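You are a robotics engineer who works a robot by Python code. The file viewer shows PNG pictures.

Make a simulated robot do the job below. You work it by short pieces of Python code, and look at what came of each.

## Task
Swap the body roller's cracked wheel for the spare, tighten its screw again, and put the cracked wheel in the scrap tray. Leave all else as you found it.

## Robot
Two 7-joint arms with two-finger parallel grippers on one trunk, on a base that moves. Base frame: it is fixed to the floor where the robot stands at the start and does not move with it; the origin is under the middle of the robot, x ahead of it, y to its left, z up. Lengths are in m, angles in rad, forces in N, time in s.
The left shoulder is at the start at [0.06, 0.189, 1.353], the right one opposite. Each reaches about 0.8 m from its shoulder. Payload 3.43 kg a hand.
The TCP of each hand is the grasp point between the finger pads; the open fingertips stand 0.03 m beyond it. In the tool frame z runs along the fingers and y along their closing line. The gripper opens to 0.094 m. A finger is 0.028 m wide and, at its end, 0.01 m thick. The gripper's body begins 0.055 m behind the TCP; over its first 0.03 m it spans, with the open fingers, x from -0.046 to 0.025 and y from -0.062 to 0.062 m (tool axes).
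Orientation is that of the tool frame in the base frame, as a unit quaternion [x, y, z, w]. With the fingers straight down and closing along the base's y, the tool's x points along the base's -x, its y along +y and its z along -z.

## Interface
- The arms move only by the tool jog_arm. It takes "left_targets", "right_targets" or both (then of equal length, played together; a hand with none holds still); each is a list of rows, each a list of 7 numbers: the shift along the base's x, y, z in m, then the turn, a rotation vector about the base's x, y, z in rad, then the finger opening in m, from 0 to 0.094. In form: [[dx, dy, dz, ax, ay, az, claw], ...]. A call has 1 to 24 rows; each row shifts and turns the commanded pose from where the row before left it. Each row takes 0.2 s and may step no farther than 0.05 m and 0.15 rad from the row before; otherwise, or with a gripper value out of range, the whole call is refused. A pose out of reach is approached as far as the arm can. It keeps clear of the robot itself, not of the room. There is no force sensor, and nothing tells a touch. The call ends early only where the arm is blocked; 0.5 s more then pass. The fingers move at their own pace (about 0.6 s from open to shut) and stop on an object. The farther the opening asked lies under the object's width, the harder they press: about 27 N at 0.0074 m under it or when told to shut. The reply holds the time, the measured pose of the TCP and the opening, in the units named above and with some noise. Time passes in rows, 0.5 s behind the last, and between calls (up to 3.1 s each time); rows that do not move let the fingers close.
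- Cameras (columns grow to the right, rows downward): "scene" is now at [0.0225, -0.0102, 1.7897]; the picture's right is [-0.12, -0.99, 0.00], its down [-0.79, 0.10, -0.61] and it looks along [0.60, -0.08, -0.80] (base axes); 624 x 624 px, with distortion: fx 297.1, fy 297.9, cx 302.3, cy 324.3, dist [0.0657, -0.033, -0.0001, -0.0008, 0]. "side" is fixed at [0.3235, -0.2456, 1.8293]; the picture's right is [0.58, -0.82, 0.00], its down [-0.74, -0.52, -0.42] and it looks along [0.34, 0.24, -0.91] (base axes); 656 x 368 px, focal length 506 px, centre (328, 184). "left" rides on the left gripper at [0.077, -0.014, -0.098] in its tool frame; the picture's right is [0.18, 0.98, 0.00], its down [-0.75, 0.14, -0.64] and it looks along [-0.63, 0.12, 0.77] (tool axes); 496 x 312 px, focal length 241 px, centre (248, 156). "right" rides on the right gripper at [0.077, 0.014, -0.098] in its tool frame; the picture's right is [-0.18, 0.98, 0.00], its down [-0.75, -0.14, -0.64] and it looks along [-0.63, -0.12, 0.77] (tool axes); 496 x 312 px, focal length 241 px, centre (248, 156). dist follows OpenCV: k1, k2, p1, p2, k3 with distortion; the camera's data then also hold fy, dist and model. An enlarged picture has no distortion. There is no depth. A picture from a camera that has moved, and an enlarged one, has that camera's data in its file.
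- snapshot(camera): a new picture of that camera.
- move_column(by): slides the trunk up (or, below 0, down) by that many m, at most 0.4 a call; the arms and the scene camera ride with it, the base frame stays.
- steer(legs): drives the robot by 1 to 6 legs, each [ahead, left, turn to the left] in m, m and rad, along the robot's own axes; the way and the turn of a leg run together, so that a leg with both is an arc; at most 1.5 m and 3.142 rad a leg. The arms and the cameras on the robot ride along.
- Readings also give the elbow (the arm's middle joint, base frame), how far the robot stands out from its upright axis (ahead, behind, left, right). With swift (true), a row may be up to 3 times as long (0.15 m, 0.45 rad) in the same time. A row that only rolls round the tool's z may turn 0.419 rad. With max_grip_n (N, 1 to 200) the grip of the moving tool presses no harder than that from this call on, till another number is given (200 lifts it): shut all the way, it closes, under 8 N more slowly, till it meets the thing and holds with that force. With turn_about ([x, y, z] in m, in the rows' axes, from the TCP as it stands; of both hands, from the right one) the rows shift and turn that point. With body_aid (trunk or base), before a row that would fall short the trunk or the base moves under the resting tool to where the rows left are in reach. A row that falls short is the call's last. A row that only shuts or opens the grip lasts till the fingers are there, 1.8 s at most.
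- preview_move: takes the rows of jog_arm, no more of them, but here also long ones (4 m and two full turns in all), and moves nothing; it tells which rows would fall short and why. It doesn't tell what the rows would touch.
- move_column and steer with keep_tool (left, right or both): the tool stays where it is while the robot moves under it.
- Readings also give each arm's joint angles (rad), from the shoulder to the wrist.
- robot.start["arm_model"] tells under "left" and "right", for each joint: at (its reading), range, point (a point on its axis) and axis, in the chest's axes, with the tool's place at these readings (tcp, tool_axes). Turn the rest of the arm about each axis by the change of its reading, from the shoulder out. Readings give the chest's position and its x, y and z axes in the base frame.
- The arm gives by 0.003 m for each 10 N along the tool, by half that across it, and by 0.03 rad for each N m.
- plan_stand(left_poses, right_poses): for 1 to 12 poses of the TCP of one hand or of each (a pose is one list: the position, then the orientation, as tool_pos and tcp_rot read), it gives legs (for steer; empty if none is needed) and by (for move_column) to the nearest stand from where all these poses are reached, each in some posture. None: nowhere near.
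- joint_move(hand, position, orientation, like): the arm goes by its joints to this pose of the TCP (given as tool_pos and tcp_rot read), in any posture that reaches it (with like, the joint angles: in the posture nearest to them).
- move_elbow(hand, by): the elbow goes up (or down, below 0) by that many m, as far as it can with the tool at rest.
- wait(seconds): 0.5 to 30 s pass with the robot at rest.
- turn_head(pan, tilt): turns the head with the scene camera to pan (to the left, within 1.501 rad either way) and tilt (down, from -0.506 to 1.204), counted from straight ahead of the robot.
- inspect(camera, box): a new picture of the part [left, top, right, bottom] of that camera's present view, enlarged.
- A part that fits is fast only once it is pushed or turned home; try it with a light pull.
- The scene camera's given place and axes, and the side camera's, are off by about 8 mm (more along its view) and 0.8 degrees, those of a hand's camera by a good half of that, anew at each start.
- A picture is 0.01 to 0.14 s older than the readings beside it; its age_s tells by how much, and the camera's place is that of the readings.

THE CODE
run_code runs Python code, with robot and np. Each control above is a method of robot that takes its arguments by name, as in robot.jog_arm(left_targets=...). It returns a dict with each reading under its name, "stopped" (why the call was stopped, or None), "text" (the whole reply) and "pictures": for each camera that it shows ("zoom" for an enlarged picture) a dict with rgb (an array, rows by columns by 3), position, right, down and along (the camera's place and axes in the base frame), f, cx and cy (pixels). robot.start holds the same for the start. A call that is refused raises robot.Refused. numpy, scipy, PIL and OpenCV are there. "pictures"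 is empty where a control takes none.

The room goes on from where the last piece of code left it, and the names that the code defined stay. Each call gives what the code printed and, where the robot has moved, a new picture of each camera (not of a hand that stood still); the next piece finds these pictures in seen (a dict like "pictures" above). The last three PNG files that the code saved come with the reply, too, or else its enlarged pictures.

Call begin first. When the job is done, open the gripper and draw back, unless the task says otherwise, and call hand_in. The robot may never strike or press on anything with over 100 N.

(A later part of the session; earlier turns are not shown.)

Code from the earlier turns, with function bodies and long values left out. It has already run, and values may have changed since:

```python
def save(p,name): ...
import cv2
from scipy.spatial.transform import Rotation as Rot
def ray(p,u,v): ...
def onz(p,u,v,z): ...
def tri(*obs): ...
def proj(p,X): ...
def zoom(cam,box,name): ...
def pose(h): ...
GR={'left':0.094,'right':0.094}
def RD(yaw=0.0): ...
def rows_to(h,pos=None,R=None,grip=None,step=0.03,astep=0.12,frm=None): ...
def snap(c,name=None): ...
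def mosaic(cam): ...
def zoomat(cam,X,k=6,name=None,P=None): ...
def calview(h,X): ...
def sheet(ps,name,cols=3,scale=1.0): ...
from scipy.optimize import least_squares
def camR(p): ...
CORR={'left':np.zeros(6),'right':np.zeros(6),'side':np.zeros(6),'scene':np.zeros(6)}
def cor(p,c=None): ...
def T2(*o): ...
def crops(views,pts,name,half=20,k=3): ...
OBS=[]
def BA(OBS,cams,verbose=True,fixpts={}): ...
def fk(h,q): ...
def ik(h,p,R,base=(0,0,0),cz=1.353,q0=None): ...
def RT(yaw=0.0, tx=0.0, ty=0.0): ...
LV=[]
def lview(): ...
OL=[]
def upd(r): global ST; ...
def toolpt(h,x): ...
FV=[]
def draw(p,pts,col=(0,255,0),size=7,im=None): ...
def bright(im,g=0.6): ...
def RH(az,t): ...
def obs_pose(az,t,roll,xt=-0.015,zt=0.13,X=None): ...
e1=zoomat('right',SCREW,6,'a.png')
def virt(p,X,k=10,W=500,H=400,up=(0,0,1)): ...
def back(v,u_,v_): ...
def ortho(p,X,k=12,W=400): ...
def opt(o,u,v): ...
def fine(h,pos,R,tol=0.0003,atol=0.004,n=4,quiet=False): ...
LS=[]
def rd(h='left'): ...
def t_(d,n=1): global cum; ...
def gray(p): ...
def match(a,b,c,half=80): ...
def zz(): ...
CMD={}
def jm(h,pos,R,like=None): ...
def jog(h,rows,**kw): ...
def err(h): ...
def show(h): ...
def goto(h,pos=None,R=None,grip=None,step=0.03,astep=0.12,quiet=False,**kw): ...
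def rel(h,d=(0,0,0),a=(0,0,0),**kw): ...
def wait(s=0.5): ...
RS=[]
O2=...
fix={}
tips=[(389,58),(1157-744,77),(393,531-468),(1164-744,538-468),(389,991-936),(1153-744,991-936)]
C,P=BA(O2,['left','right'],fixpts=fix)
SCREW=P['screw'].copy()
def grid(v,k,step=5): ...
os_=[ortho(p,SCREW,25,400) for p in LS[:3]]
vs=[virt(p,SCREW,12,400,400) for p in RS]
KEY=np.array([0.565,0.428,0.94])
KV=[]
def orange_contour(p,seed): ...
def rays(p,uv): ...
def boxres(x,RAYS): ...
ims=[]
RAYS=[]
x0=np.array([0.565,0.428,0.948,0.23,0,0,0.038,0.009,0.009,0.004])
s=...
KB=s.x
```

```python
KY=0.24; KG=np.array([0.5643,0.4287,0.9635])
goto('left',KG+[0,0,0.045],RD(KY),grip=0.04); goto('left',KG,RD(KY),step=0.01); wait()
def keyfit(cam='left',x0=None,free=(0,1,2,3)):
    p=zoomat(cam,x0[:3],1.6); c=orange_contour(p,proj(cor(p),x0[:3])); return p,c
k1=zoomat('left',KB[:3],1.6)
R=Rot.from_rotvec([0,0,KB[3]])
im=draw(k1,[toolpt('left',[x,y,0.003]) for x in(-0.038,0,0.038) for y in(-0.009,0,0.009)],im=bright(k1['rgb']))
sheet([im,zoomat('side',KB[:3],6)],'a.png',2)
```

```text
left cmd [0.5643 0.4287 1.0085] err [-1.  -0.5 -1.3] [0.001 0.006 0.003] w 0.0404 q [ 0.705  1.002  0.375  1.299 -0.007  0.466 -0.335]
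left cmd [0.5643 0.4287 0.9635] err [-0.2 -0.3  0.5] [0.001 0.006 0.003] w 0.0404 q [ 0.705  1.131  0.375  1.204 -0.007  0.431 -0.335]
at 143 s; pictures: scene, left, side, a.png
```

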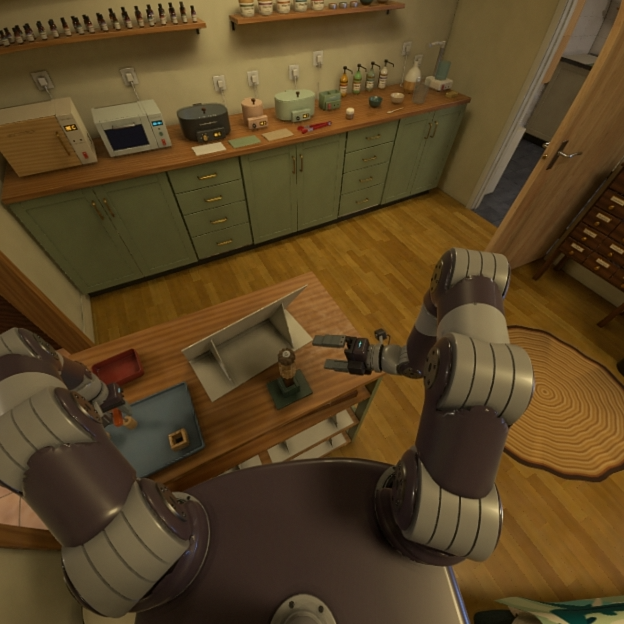

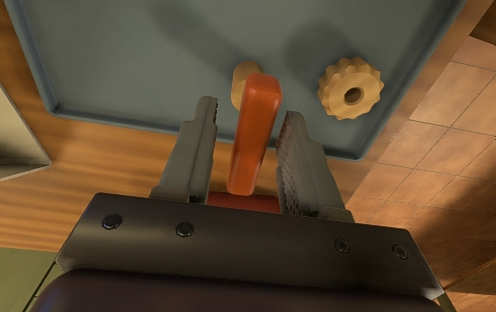

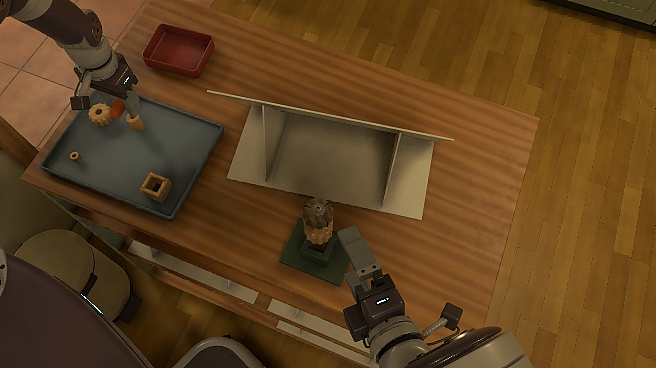

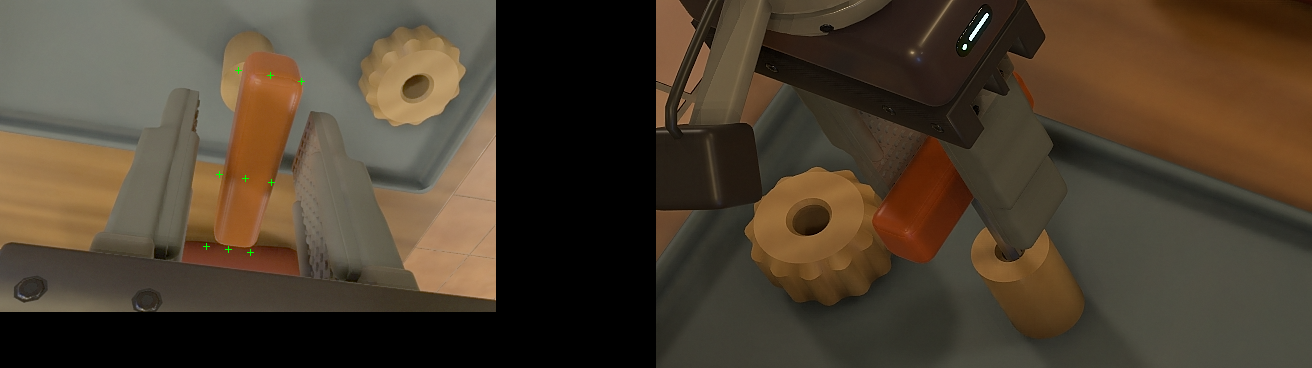

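```python
rel('left',RD(KY).apply([0,0.0013,0])); KG=CMD['left'][0].copy()
jog('left',[[0,0,0,0,0,0,0.022]]); jog('left',[[0,0,0,0,0,0,0.0]]); wait(); show('left')
k2=zoomat('left',KB[:3],1.6); s2=zoomat('side',KB[:3]-[0,0,0.02],6)
rel('left',[0,0,0.02],step=0.005); s3=zoomat('side',KB[:3]-[0,0,0.02],6)
rel('left',[0,0,0.04],step=0.01); wait(); s4=zoomat('side',KB[:3]-[0,0,0.01],6)
sheet([bright(k2['rgb']),s2,s3,s4],'a.png',2)
```

```text
left cmd [0.564  0.43   0.9635] err [-0.2 -2.7 -1.9] [0.001 0.006 0.003] w 0.0404 q [ 0.709  1.134  0.375  1.203 -0.007  0.431 -0.339]
left cmd [0.564  0.43   0.9635] err [-0.4 -0.9  0.6] [-0.     0.002  0.001] w 0.0216 q [ 0.71   1.133  0.375  1.203  0.     0.431 -0.347]
left cmd [0.564  0.43   0.9835] err [-0.6 -1.  -0.6] [-0.     0.002  0.001] w 0.0216 q [ 0.71   1.075  0.379  1.244  0.     0.445 -0.347]
left cmd [0.564  0.43   1.0235] err [-0.2 -1.1 -1.4] [-0.     0.002  0.001] w 0.0216 q [ 0.709  0.963  0.377  1.316  0.     0.487 -0.346]
at 148 s; pictures: scene, left, side, a.png
```

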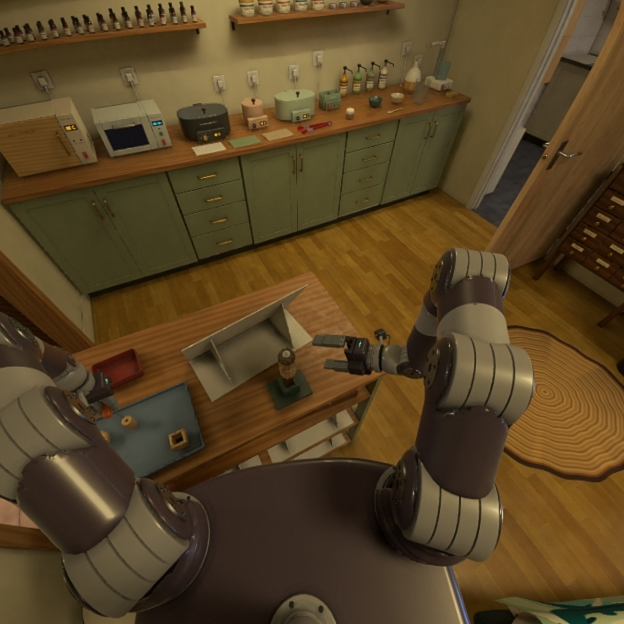

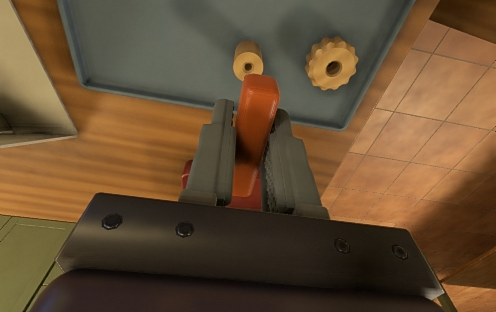

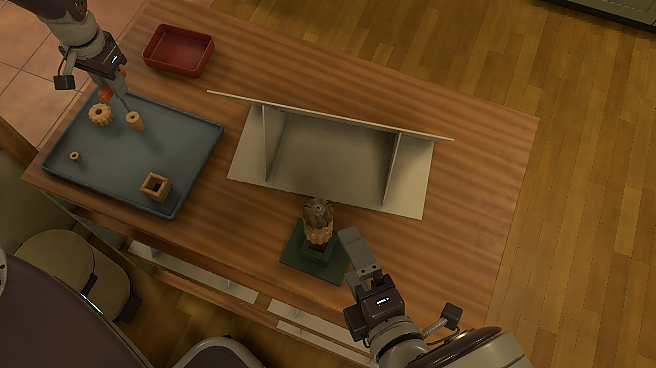

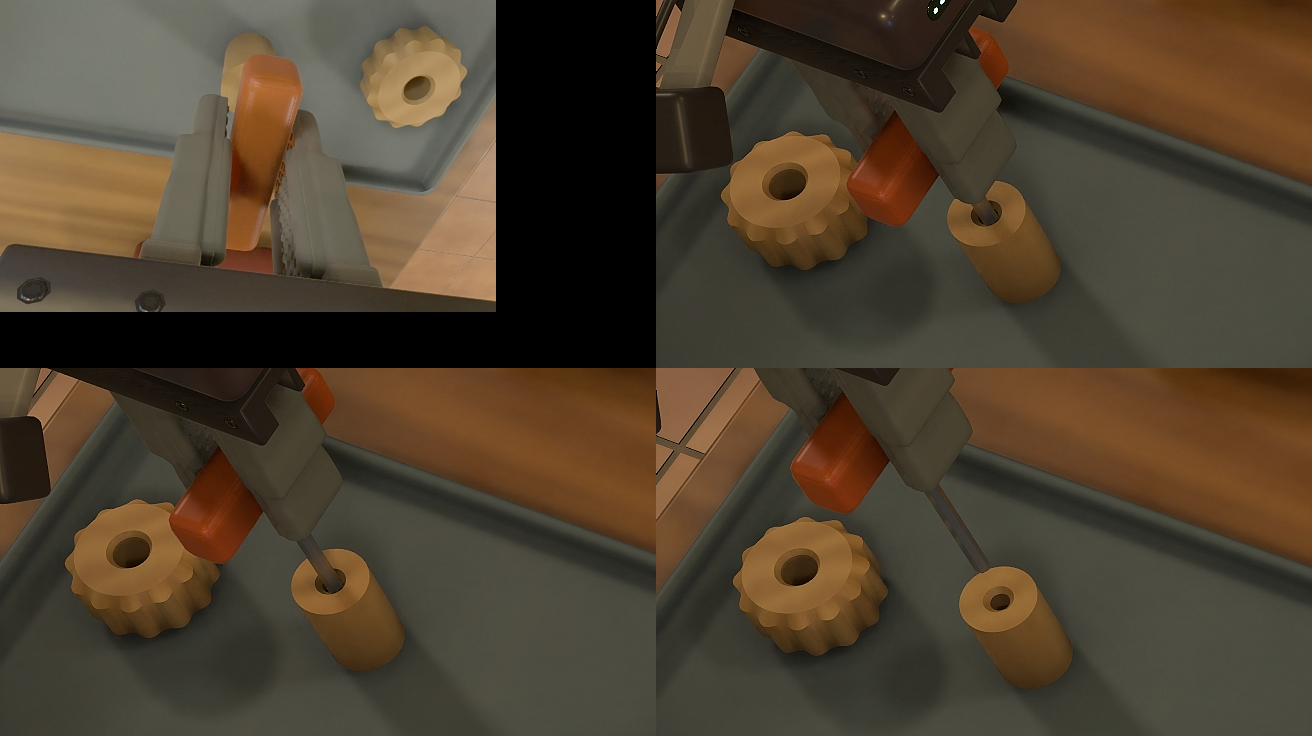

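```python
g1=zoomat('left',toolpt('left',[0.012,0,0.008]),4)
p,R=pose('left')
im=draw(g1,[toolpt('left',[0.014,y,z]) for y in(-0.0108,0.0108) for z in (0.03,0.015,0,-0.015)],im=bright(g1['rgb'],0.5))
sheet([im],'a.png',1,2.5)
```

```text
at 148 s; pictures: a.png
```

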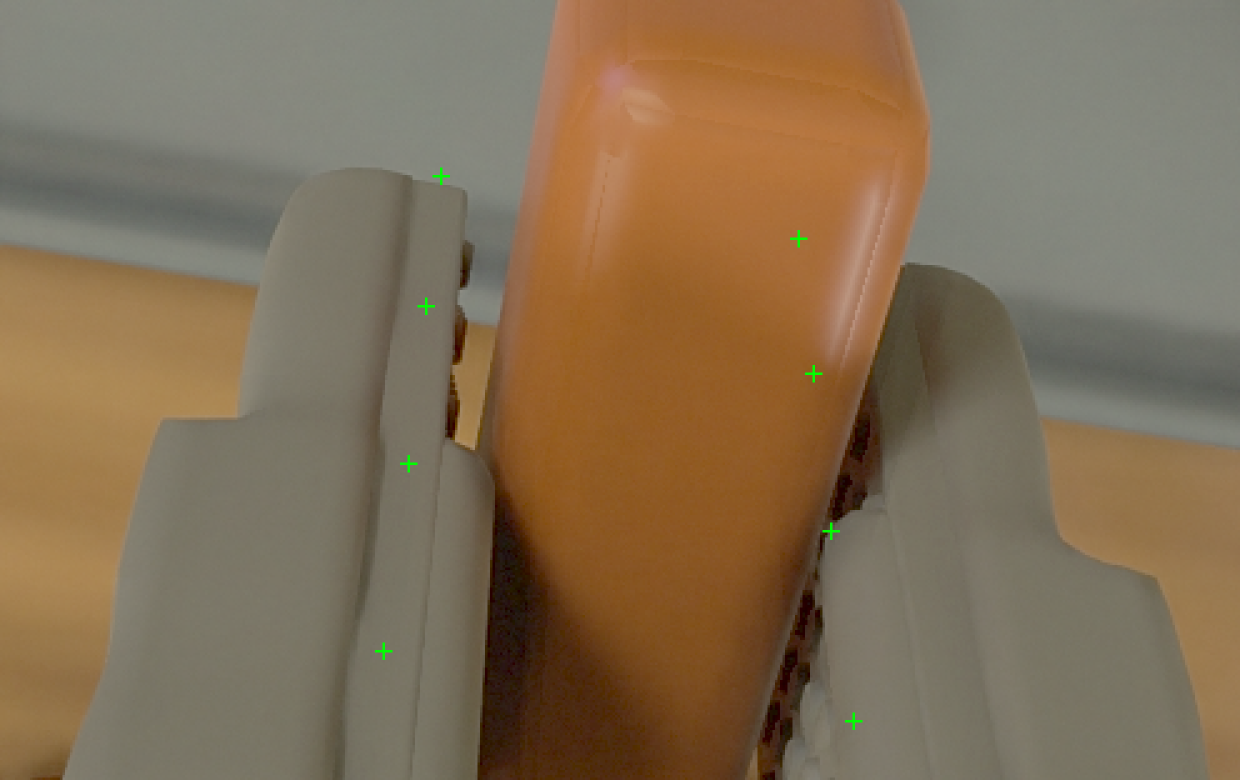

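```python
goto('left',KG+[0,0,0.040],step=0.005); wait(); s1=zoomat('side',[0.564,0.428,0.9],6)
sheet([s1],'a.png',1,2)
```

```text
left cmd [0.564  0.43   1.0035] err [-0.7 -0.7 -1.1] [-0.     0.002  0.001] w 0.0216 q [ 0.71   1.014  0.38   1.283  0.     0.466 -0.349]
at 150 s; pictures: scene, left, side, a.png
```

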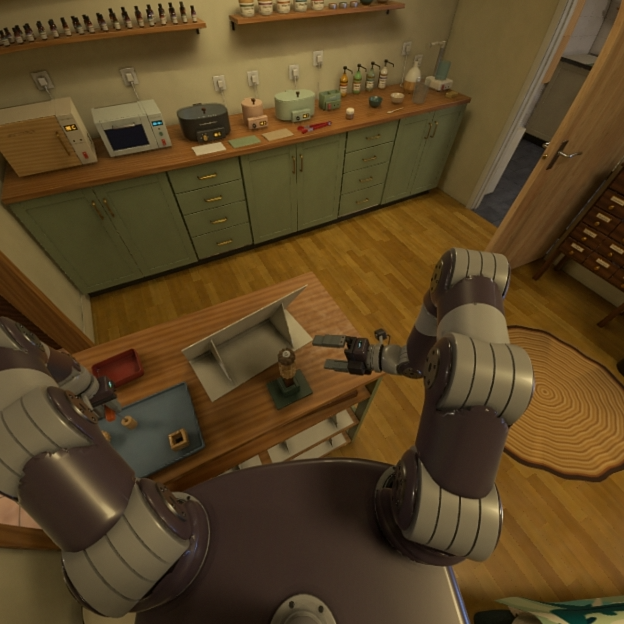

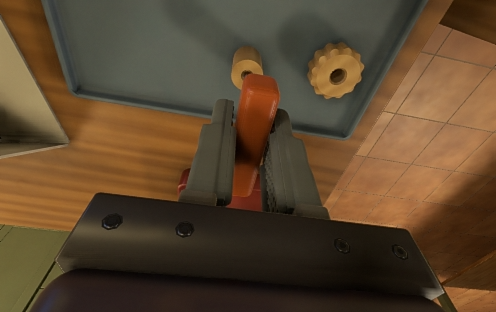

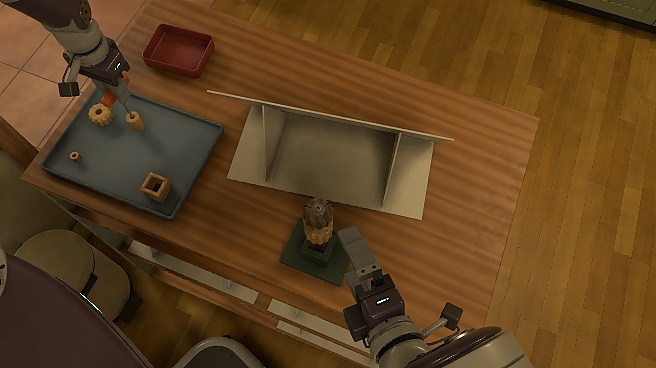

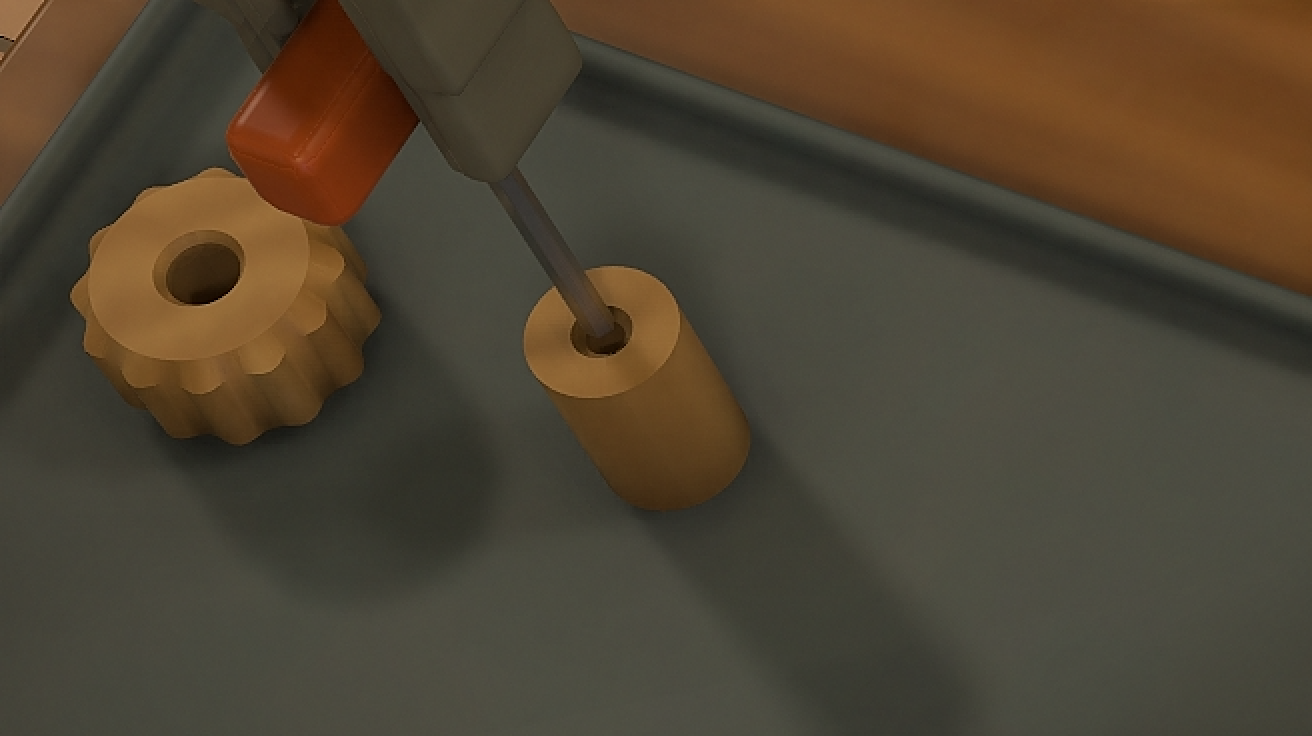

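```python
goto('left',KG+[0,0,0.0005],step=0.005)
jog('left',[[0,0,0,0,0,0,0.036]]); wait()
goto('left',KG-[0,0,0.024],step=0.006); KG2=CMD['left'][0].copy()
jog('left',[[0,0,0,0,0,0,0.025]]); jog('left',[[0,0,0,0,0,0,0.0]]); wait(); show('left')
k2=zoomat('left',toolpt('left',[0,0,-0.0]),1.6); s2=zoomat('side',KB[:3]-[0,0,0.02],6)
rel('left',[0,0,0.06],step=0.008); wait(); s4=zoomat('side',KB[:3]-[0,0,0.01],6); k3=zoomat('left',toolpt('left',[0,0,0.07]),3)
sheet([bright(k2['rgb']),s2,bright(k3['rgb']),s4],'a.png',2)
```

```text
left cmd [0.564 0.43  0.964] err [ 0.4 -0.2  0.3] [-0.     0.004  0.001] w 0.0216 q [ 0.71   1.131  0.377  1.196  0.     0.442 -0.349]
left cmd [0.564  0.43   0.9395] err [-1.1  0.  -0.1] [-0.005  0.007  0.001] w 0.0368 q [ 0.71   1.21   0.37   1.136  0.     0.429 -0.347]
left cmd [0.564  0.43   0.9395] err [-0.3 -0.7  0.1] [ 0.003 -0.006 -0.001] w 0.0214 q [ 0.71   1.203  0.379  1.145  0.     0.41  -0.347]
left cmd [0.564  0.43   0.9995] err [-0.6  0.6  1. ] [ 0.002  0.    -0.001] w 0.0214 q [ 0.709  1.023  0.387  1.269 -0.005  0.461 -0.342]
at 158 s; pictures: scene, left, side, a.png
```

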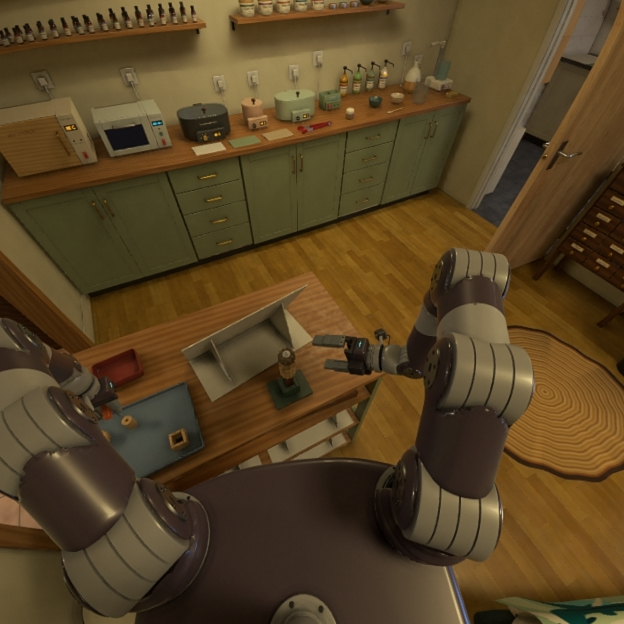

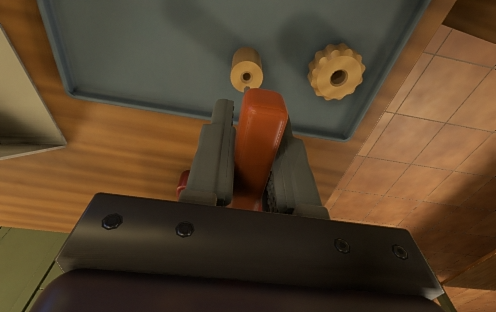

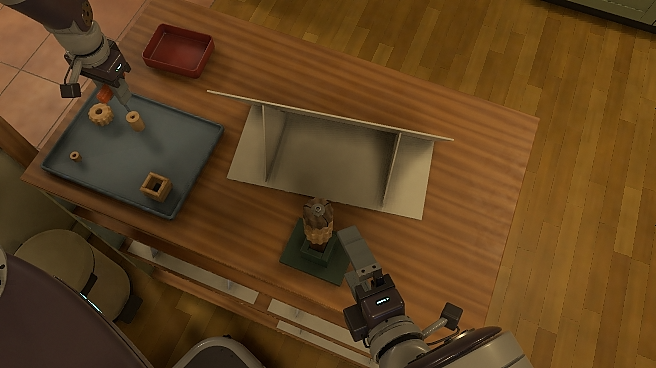

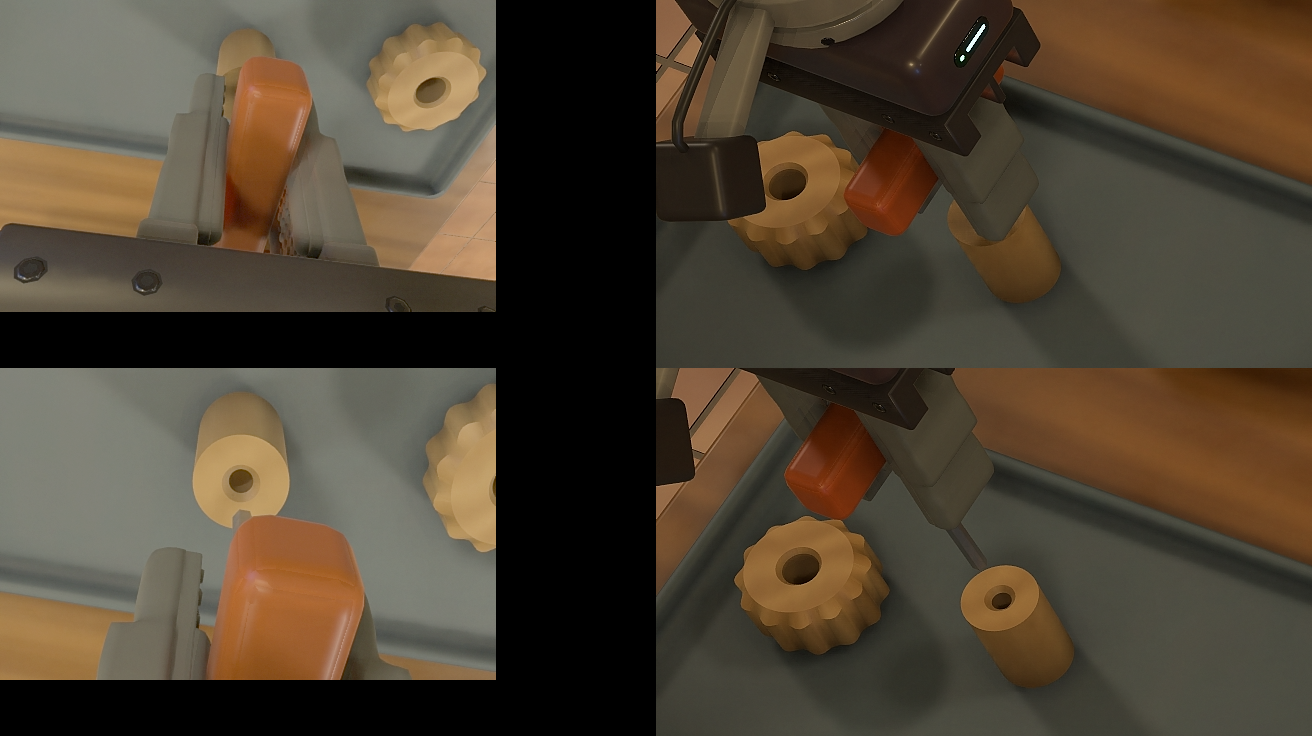

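```python
goto('left',[0.53,0.42,1.08],RD(0.24)); goto('left',[0.46,0.35,1.21],RD(0.23)); goto('left',[0.47,0.08,1.215]); goto('left',[0.565,-0.0665,1.215]); 
HEX=0.228
goto('left',[0.565,-0.0665,1.181],RD(HEX),step=0.01); wait()
def look(name='a.png',X=None,k=12,extra=[]):
    X=SCREW+[0,0,0.003] if X is None else X
    zr=zoomat('right',X,6); zl=zoomat('left',X,6)
    v=virt(zr,X,k,496,400); l=cv2.resize(bright(zl['rgb'],0.7),None,fx=1.28,fy=1.28,interpolation=cv2.INTER_CUBIC)
    if name: sheet([grid(v,k,1),l]+extra,name,2,1.2)
    return v,zl
v,zl=look()
w=zoomat('right',SCREW+[0,0,0.05],2); sheet([grid(virt(w,SCREW+[0,0,0.05],4,500,640),4,5)],'b.png',1)
```

```text
left cmd [0.53 0.42 1.08] err [-0.4  0.7 -0.2] [ 0.     0.    -0.001] w 0.0214 q [ 0.733  0.717  0.433  1.524 -0.003  0.466 -0.367]
left cmd [0.46 0.35 1.21] err [-1.  -2.9 -0.2] [-0.002 -0.002  0.001] w 0.0214 q [ 0.679  0.182  0.44   1.984  0.005  0.532 -0.33 ]
left cmd [0.47  0.08  1.215] err [0.3 0.5 0.7] [0.    0.    0.001] w 0.0214 q [-0.216  0.094  0.454  2.051  0.     0.539  0.571]
left cmd [ 0.565  -0.0665  1.215 ] err [-1.4  0.5  0.2] [-0.002 -0.002  0.001] w 0.0214 q [-0.459  0.532  0.283  1.475 -0.002  0.848  0.813]
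left cmd [ 0.565  -0.0665  1.181 ] err [ 0.1 -0.5 -2.4] [ 0.    -0.002  0.003] w 0.0215 q [-0.457  0.588  0.318  1.464 -0.002  0.768  0.813]
at 169 s; pictures: scene, left, side, a.png, b.png
```

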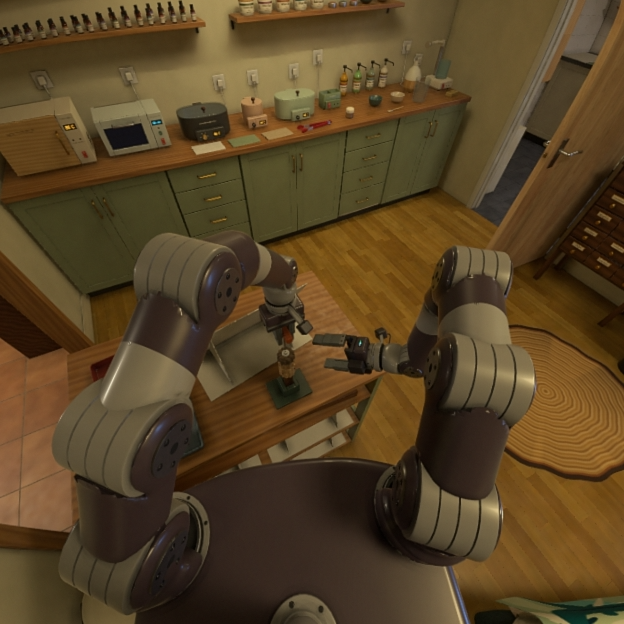

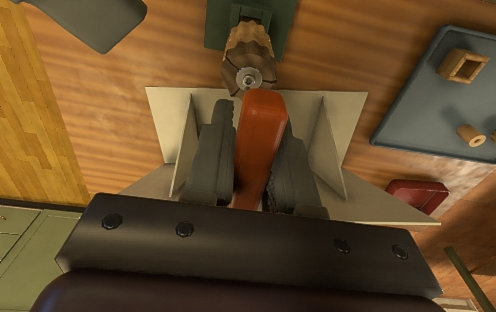

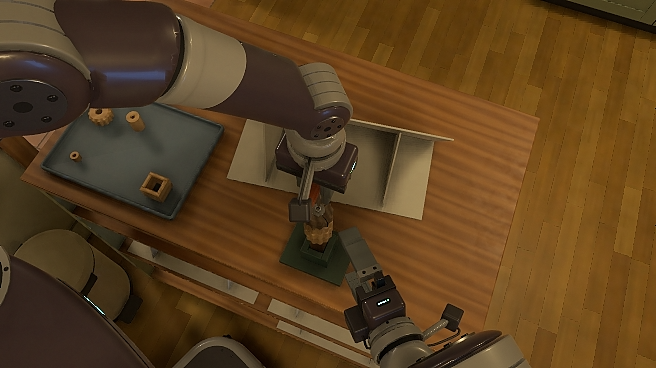

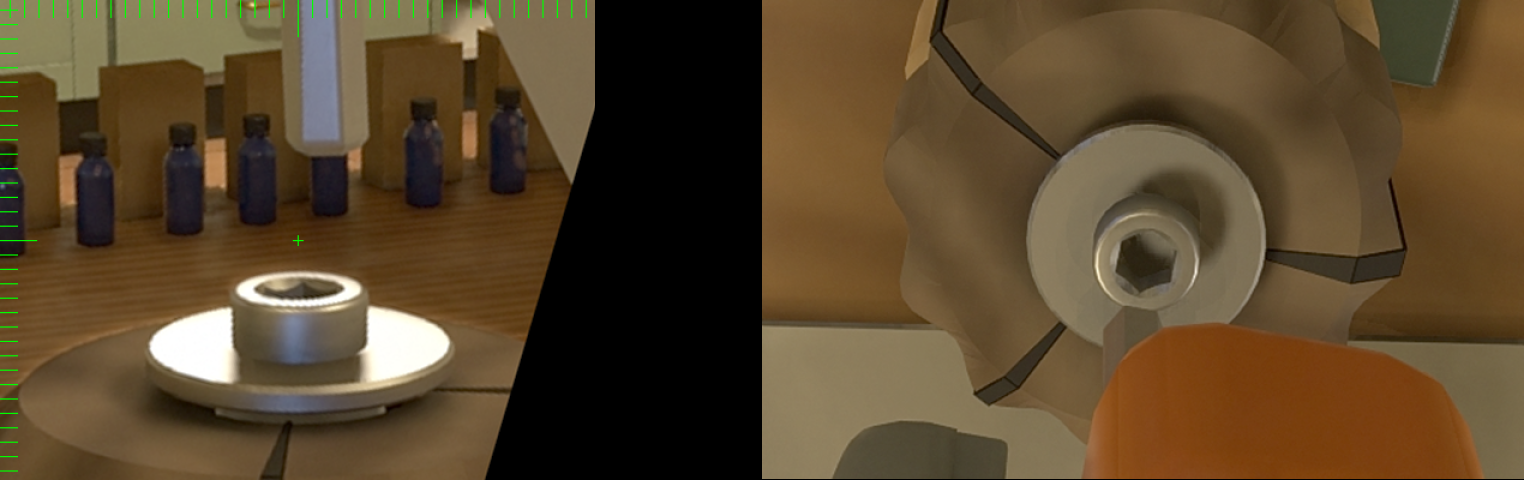

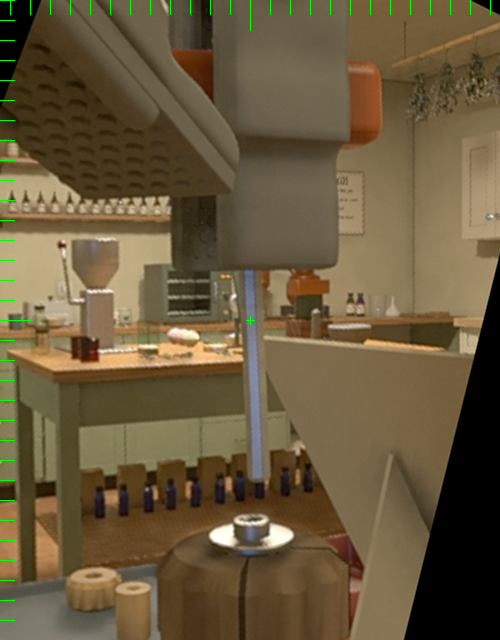

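```python
def yawto(h,yaw,R0=None,astep=0.25,pos=None):
    # roll about the vertical through the TCP, from the tracked yaw
    global YAW
    n=max(1,int(np.ceil(abs(yaw-YAW)/astep))); d=(yaw-YAW)/n
    jog(h,[[0,0,0,0,0,d,GR[h]]]*n); YAW=yaw
YAW=HEX
goto('right',*obs_pose(1.5,0.35,1.57))
TV=[]
for y in (HEX+np.pi/2,HEX,HEX-np.pi/2,HEX-np.pi):
    yawto('left',y); wait(); show('left')
    X=SCREW+[0,0,0.025]
    z=zoomat('right',X,4); TV.append((y,virt(z,X,9,360,720),pose('left'),zoomat('left',SCREW,6)))
sheet([grid(t[1],9,1) for t in TV],'a.png',4)
sheet([bright(t[3]['rgb']) for t in TV],'b.png',2,1.5)
```

```text
right cmd [ 0.5712 -0.1897  1.1295] err [-1.3 -0.1 -0.4] [0.003 0.001 0.   ] w 0.094 q [ 0.298  1.101  0.225  1.363 -2.033 -1.403 -1.145]
left cmd [ 0.565  -0.0665  1.181 ] err [-0.6 -0.7 -1.1] [ 0.005 -0.004  0.   ] w 0.0215 q [-0.459  0.579  0.328  1.461 -0.007  0.77   2.384]
left cmd [ 0.565  -0.0665  1.181 ] err [-0.6 -0.5 -0.4] [ 0.    -0.002  0.005] w 0.0215 q [-0.459  0.574  0.337  1.456 -0.003  0.771  0.817]
left cmd [ 0.565  -0.0665  1.181 ] err [-0.5 -0.2 -0.8] [0.002 0.003 0.005] w 0.0215 q [-0.459  0.574  0.342  1.447 -0.003  0.78  -0.756]
left cmd [ 0.565  -0.0665  1.181 ] err [-0.9  1.5  1. ] [ 0.006 -0.001  0.003] w 0.0215 q [-0.459  0.567  0.351  1.447 -0.005  0.778 -2.327]
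at 180 s; pictures: scene, right, left, side, a.png, b.png
```

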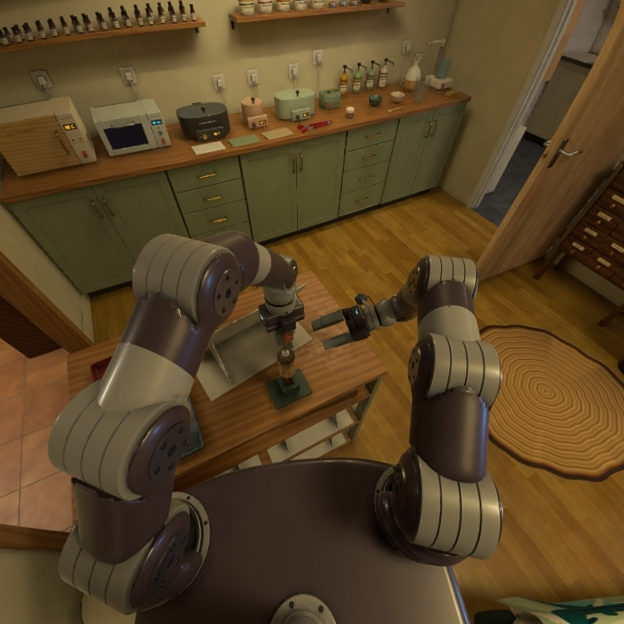

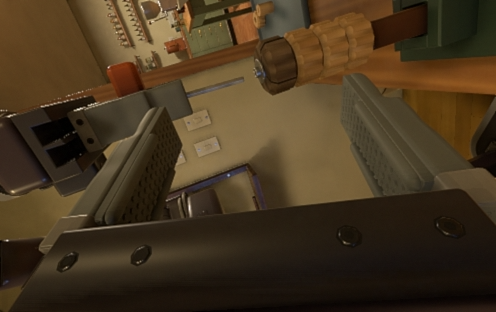

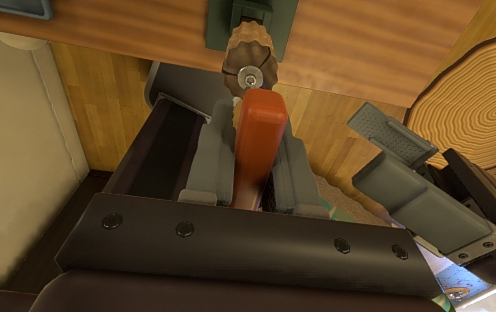

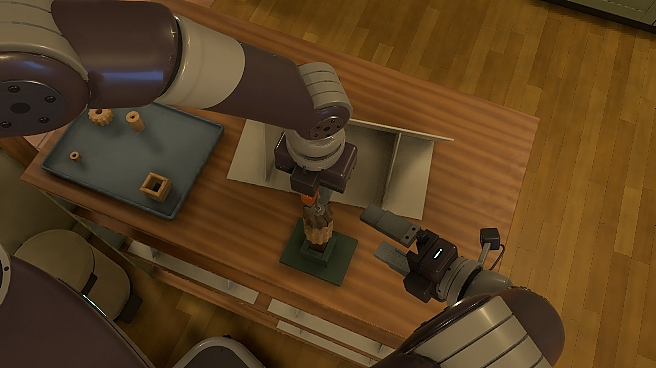

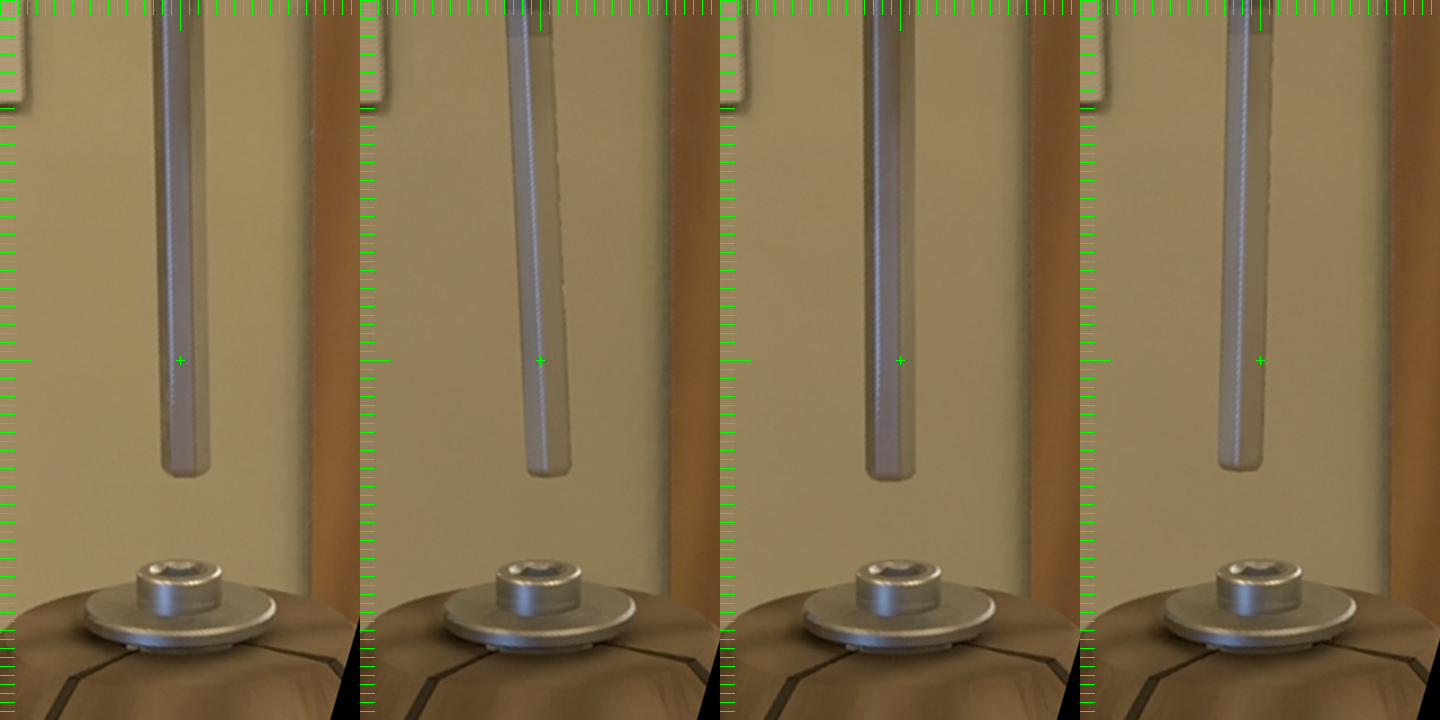

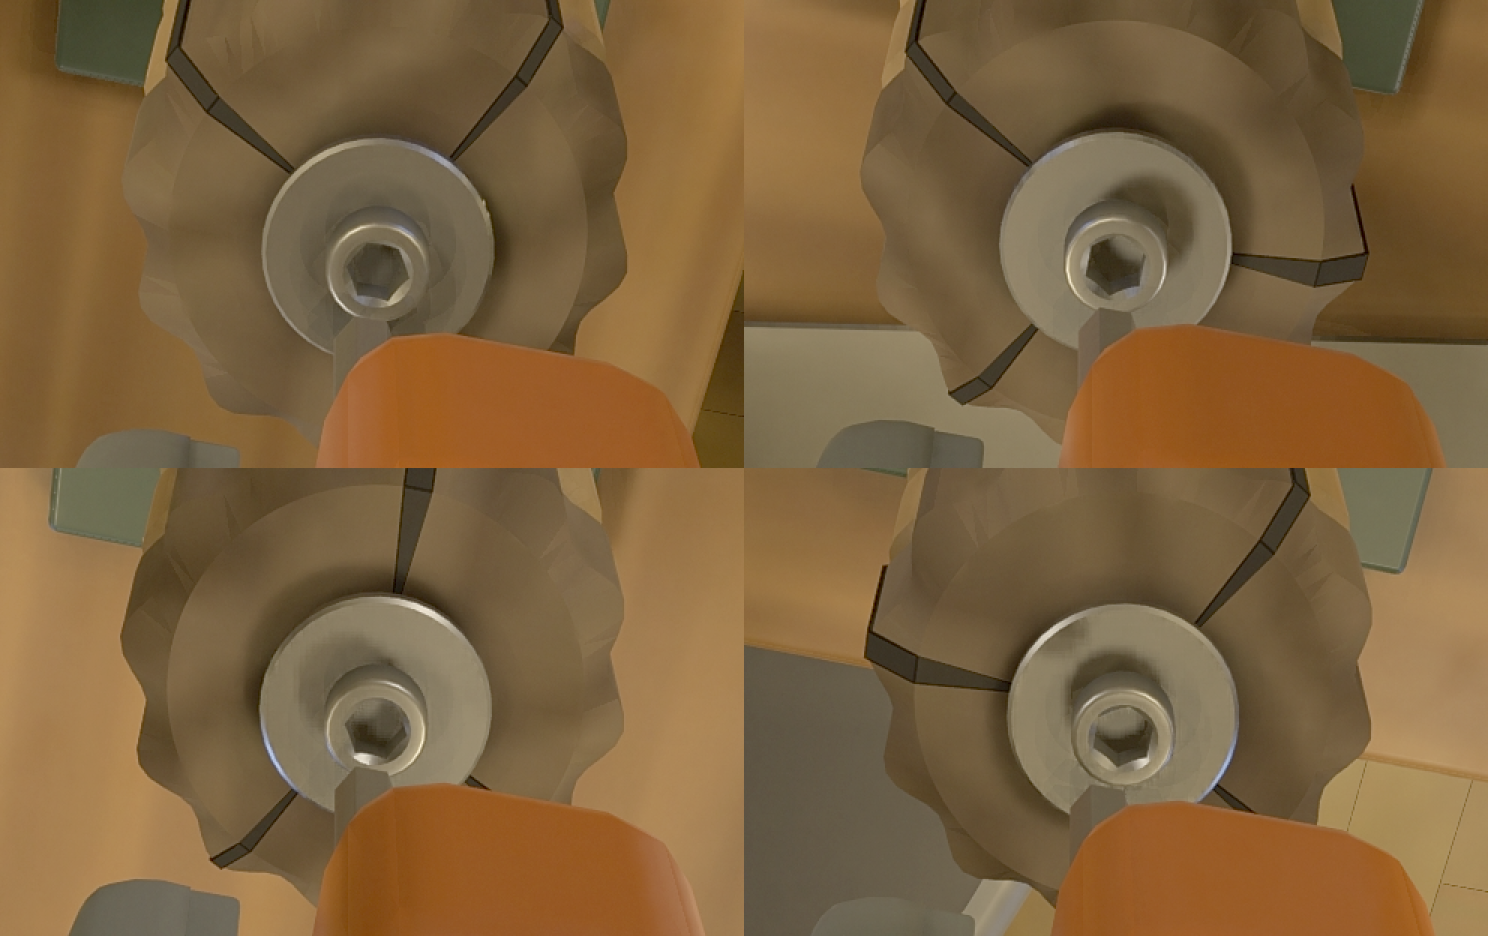

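```python
# camera in the tool frame (corrected), averaged over pictures
Ts=[(R.inv().apply(cor(t[3])['position']-p),R.inv().as_matrix()@camR(cor(t[3]))) for t in TV for p,R in [t[2]]]+[(R.inv().apply(cor(z)['position']-p),R.inv().as_matrix()@camR(cor(z))) for z,s,w,(p,R) in FV]
CT=np.median([t[0] for t in Ts],0); RTc=Rot.from_matrix([t[1] for t in Ts]).mean().as_matrix(); print(CT,np.std([t[0] for t in Ts],0))
def intool(p,u,v,zt):
    d=RTc@[(u-p['cx'])/p['f'],(v-p['cy'])/p['f'],1]; return CT+d*(zt-CT[2])/d[2]
def toolproj(p,X):
    d=RTc.T@(np.array(X)-CT); return np.array([p['cx']+p['f']*d[0]/d[2],p['cy']+p['f']*d[1]/d[2]])
W_=[]
for t,uv in zip(TV,[(378,271),(372,266),(376,261),(379,268)]):
    x=intool(t[3],uv[0]/1.5,uv[1]/1.5,0.096); W_.append(RD(t[0]).apply(x)); print(x*1000,W_[-1]*1000)
print('socket from commanded axis',np.mean(W_,0)*1000)
TIP=np.array([-0.0017,-0.0007,0.0845]); KDIR=np.array([-0.034,-0.003,1.])
def keypose(tip,yaw):
    d=KDIR/np.linalg.norm(KDIR); Rk=Rot.from_rotvec(np.cross([0,0,1],d))   # key frame in the tool frame
    R=RD(yaw)*Rk.inv(); return np.array(tip)-R.apply(TIP),R
KS={'tip':CMD['left'][0]+CMD['left'][1].apply(TIP),'yaw':YAW}
def keygo(tip=None,yaw=None,step=0.004,astep=0.13,quiet=False):
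    t0,y0=KS['tip'],KS['yaw']; t1=t0 if tip is None else np.array(tip,float); y1=y0 if yaw is None else yaw
    n=max(1,int(np.ceil(np.linalg.norm(t1-t0)/step)),int(np.ceil(abs(y1-y0)/astep)))
    p,R=CMD['left']; rows=[]
    for i in range(1,n+1):
        p2,R2=keypose(t0+(t1-t0)*i/n,y0+(y1-y0)*i/n); rows.append([*(p2-p),*(R2*R.inv()).as_rotvec(),GR['left']]); p,R=p2,R2
    r=jog('left',rows); KS['tip']=t1; KS['yaw']=y1
    if not quiet: print('tip',t1,'yaw',round(y1,3),end=' '); show('left')
    return r
SK=np.array([0.565,-0.0665,1.085])+np.r_[np.mean(W_,0)[:2],0]
keygo(SK+[0,0,0.008]); keygo(SK+[0,0,0.002]); wait()
v,zl=look()
```

```text
[ 0.0813 -0.0155 -0.099 ] [0.0006 0.0008 0.0009]
[-0.4458  0.4245 96.    ] [ -0.5143   0.3383 -96.    ]
[-0.9348 -0.0529 96.    ] [  0.9226   0.1598 -96.    ]
[-1.2466  0.3898 96.    ] [  0.6614  -1.1262 -96.    ]
[ 0.018   1.2866 96.    ] [  0.3084  -1.2492 -96.    ]
socket from commanded axis [  0.3445  -0.4693 -96.    ]
tip [ 0.5653 -0.067   1.093 ] yaw -2.914 left cmd [ 0.5643 -0.0677  1.1775] err [ 0.4 -0.6  2.3] [ 0.003 -0.002  0.003] w 0.0215 q [-0.473  0.553  0.365  1.464 -0.037  0.731 -2.288]
tip [ 0.5653 -0.067   1.087 ] yaw -2.914 left cmd [ 0.5643 -0.0677  1.1715] err [ 0.4 -0.1  0.9] [ 0.003 -0.002  0.003] w 0.0215 q [-0.471  0.564  0.372  1.463 -0.038  0.716 -2.288]
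at 182 s; pictures: scene, left, side, a.png
```

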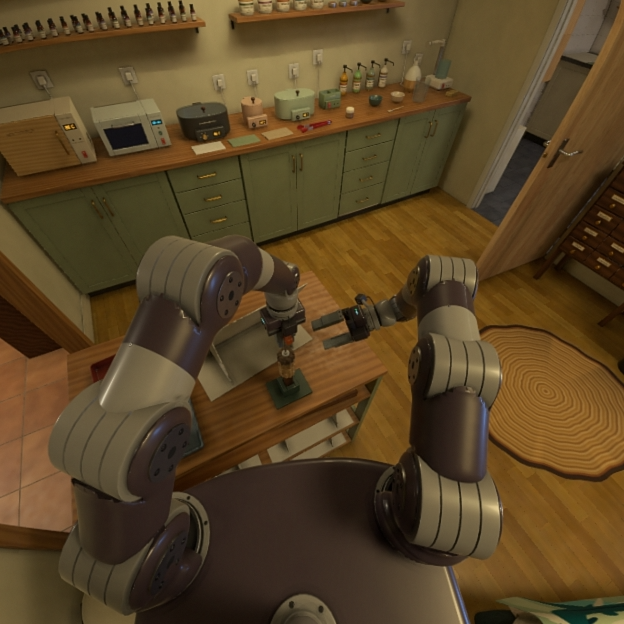

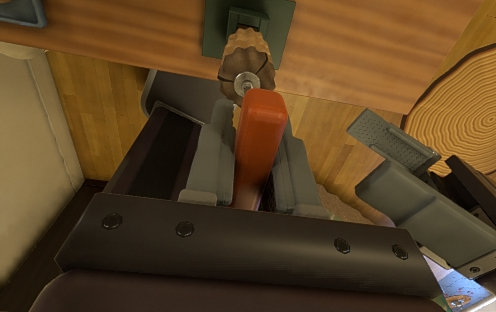

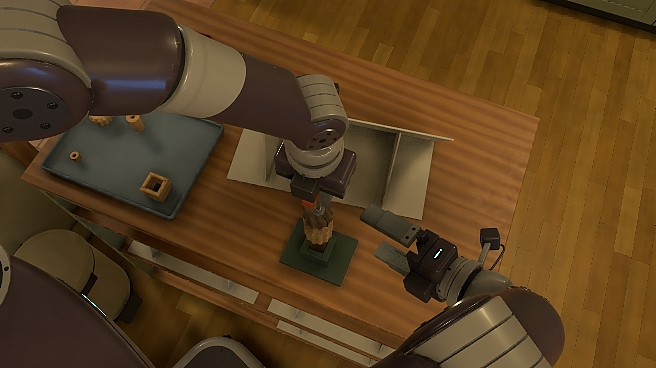

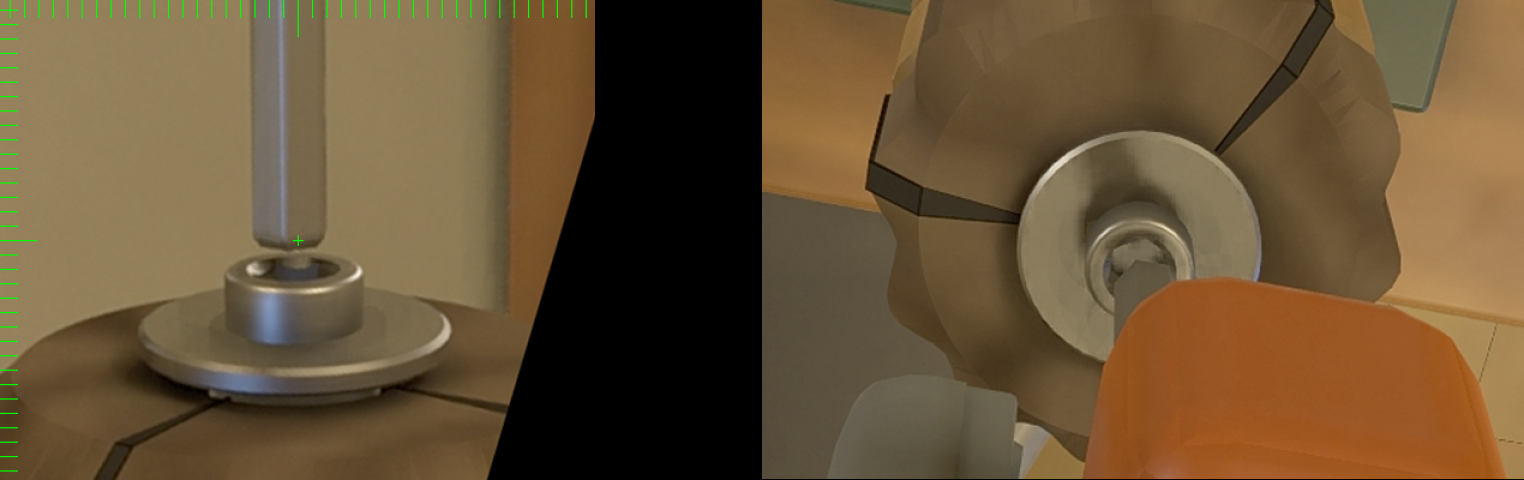

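```python
keygo(SK+[0,0,-0.0025],step=0.0015); wait(); v1,zl1=look(None)
keygo(SK+[0,0,-0.005],step=0.0015); wait(); v2,zl2=look(None)
sheet([grid(v1,12,1),grid(v2,12,1),bright(zl1['rgb']),bright(zl2['rgb'])],'a.png',2,1.2)
```

```text
tip [ 0.5653 -0.067   1.0825] yaw -2.914 left cmd [ 0.5643 -0.0677  1.167 ] err [-1.   0.5  1.4] [ 0.003 -0.004  0.003] w 0.0215 q [-0.471  0.567  0.375  1.463 -0.038  0.707 -2.286]
tip [ 0.5653 -0.067   1.08  ] yaw -2.914 left cmd [ 0.5643 -0.0677  1.1645] err [-1.1 -0.1  3.4] [-0.    -0.006  0.003] w 0.0215 q [-0.473  0.569  0.375  1.461 -0.04   0.705 -2.286]
at 185 s; pictures: scene, left, side, a.png
```

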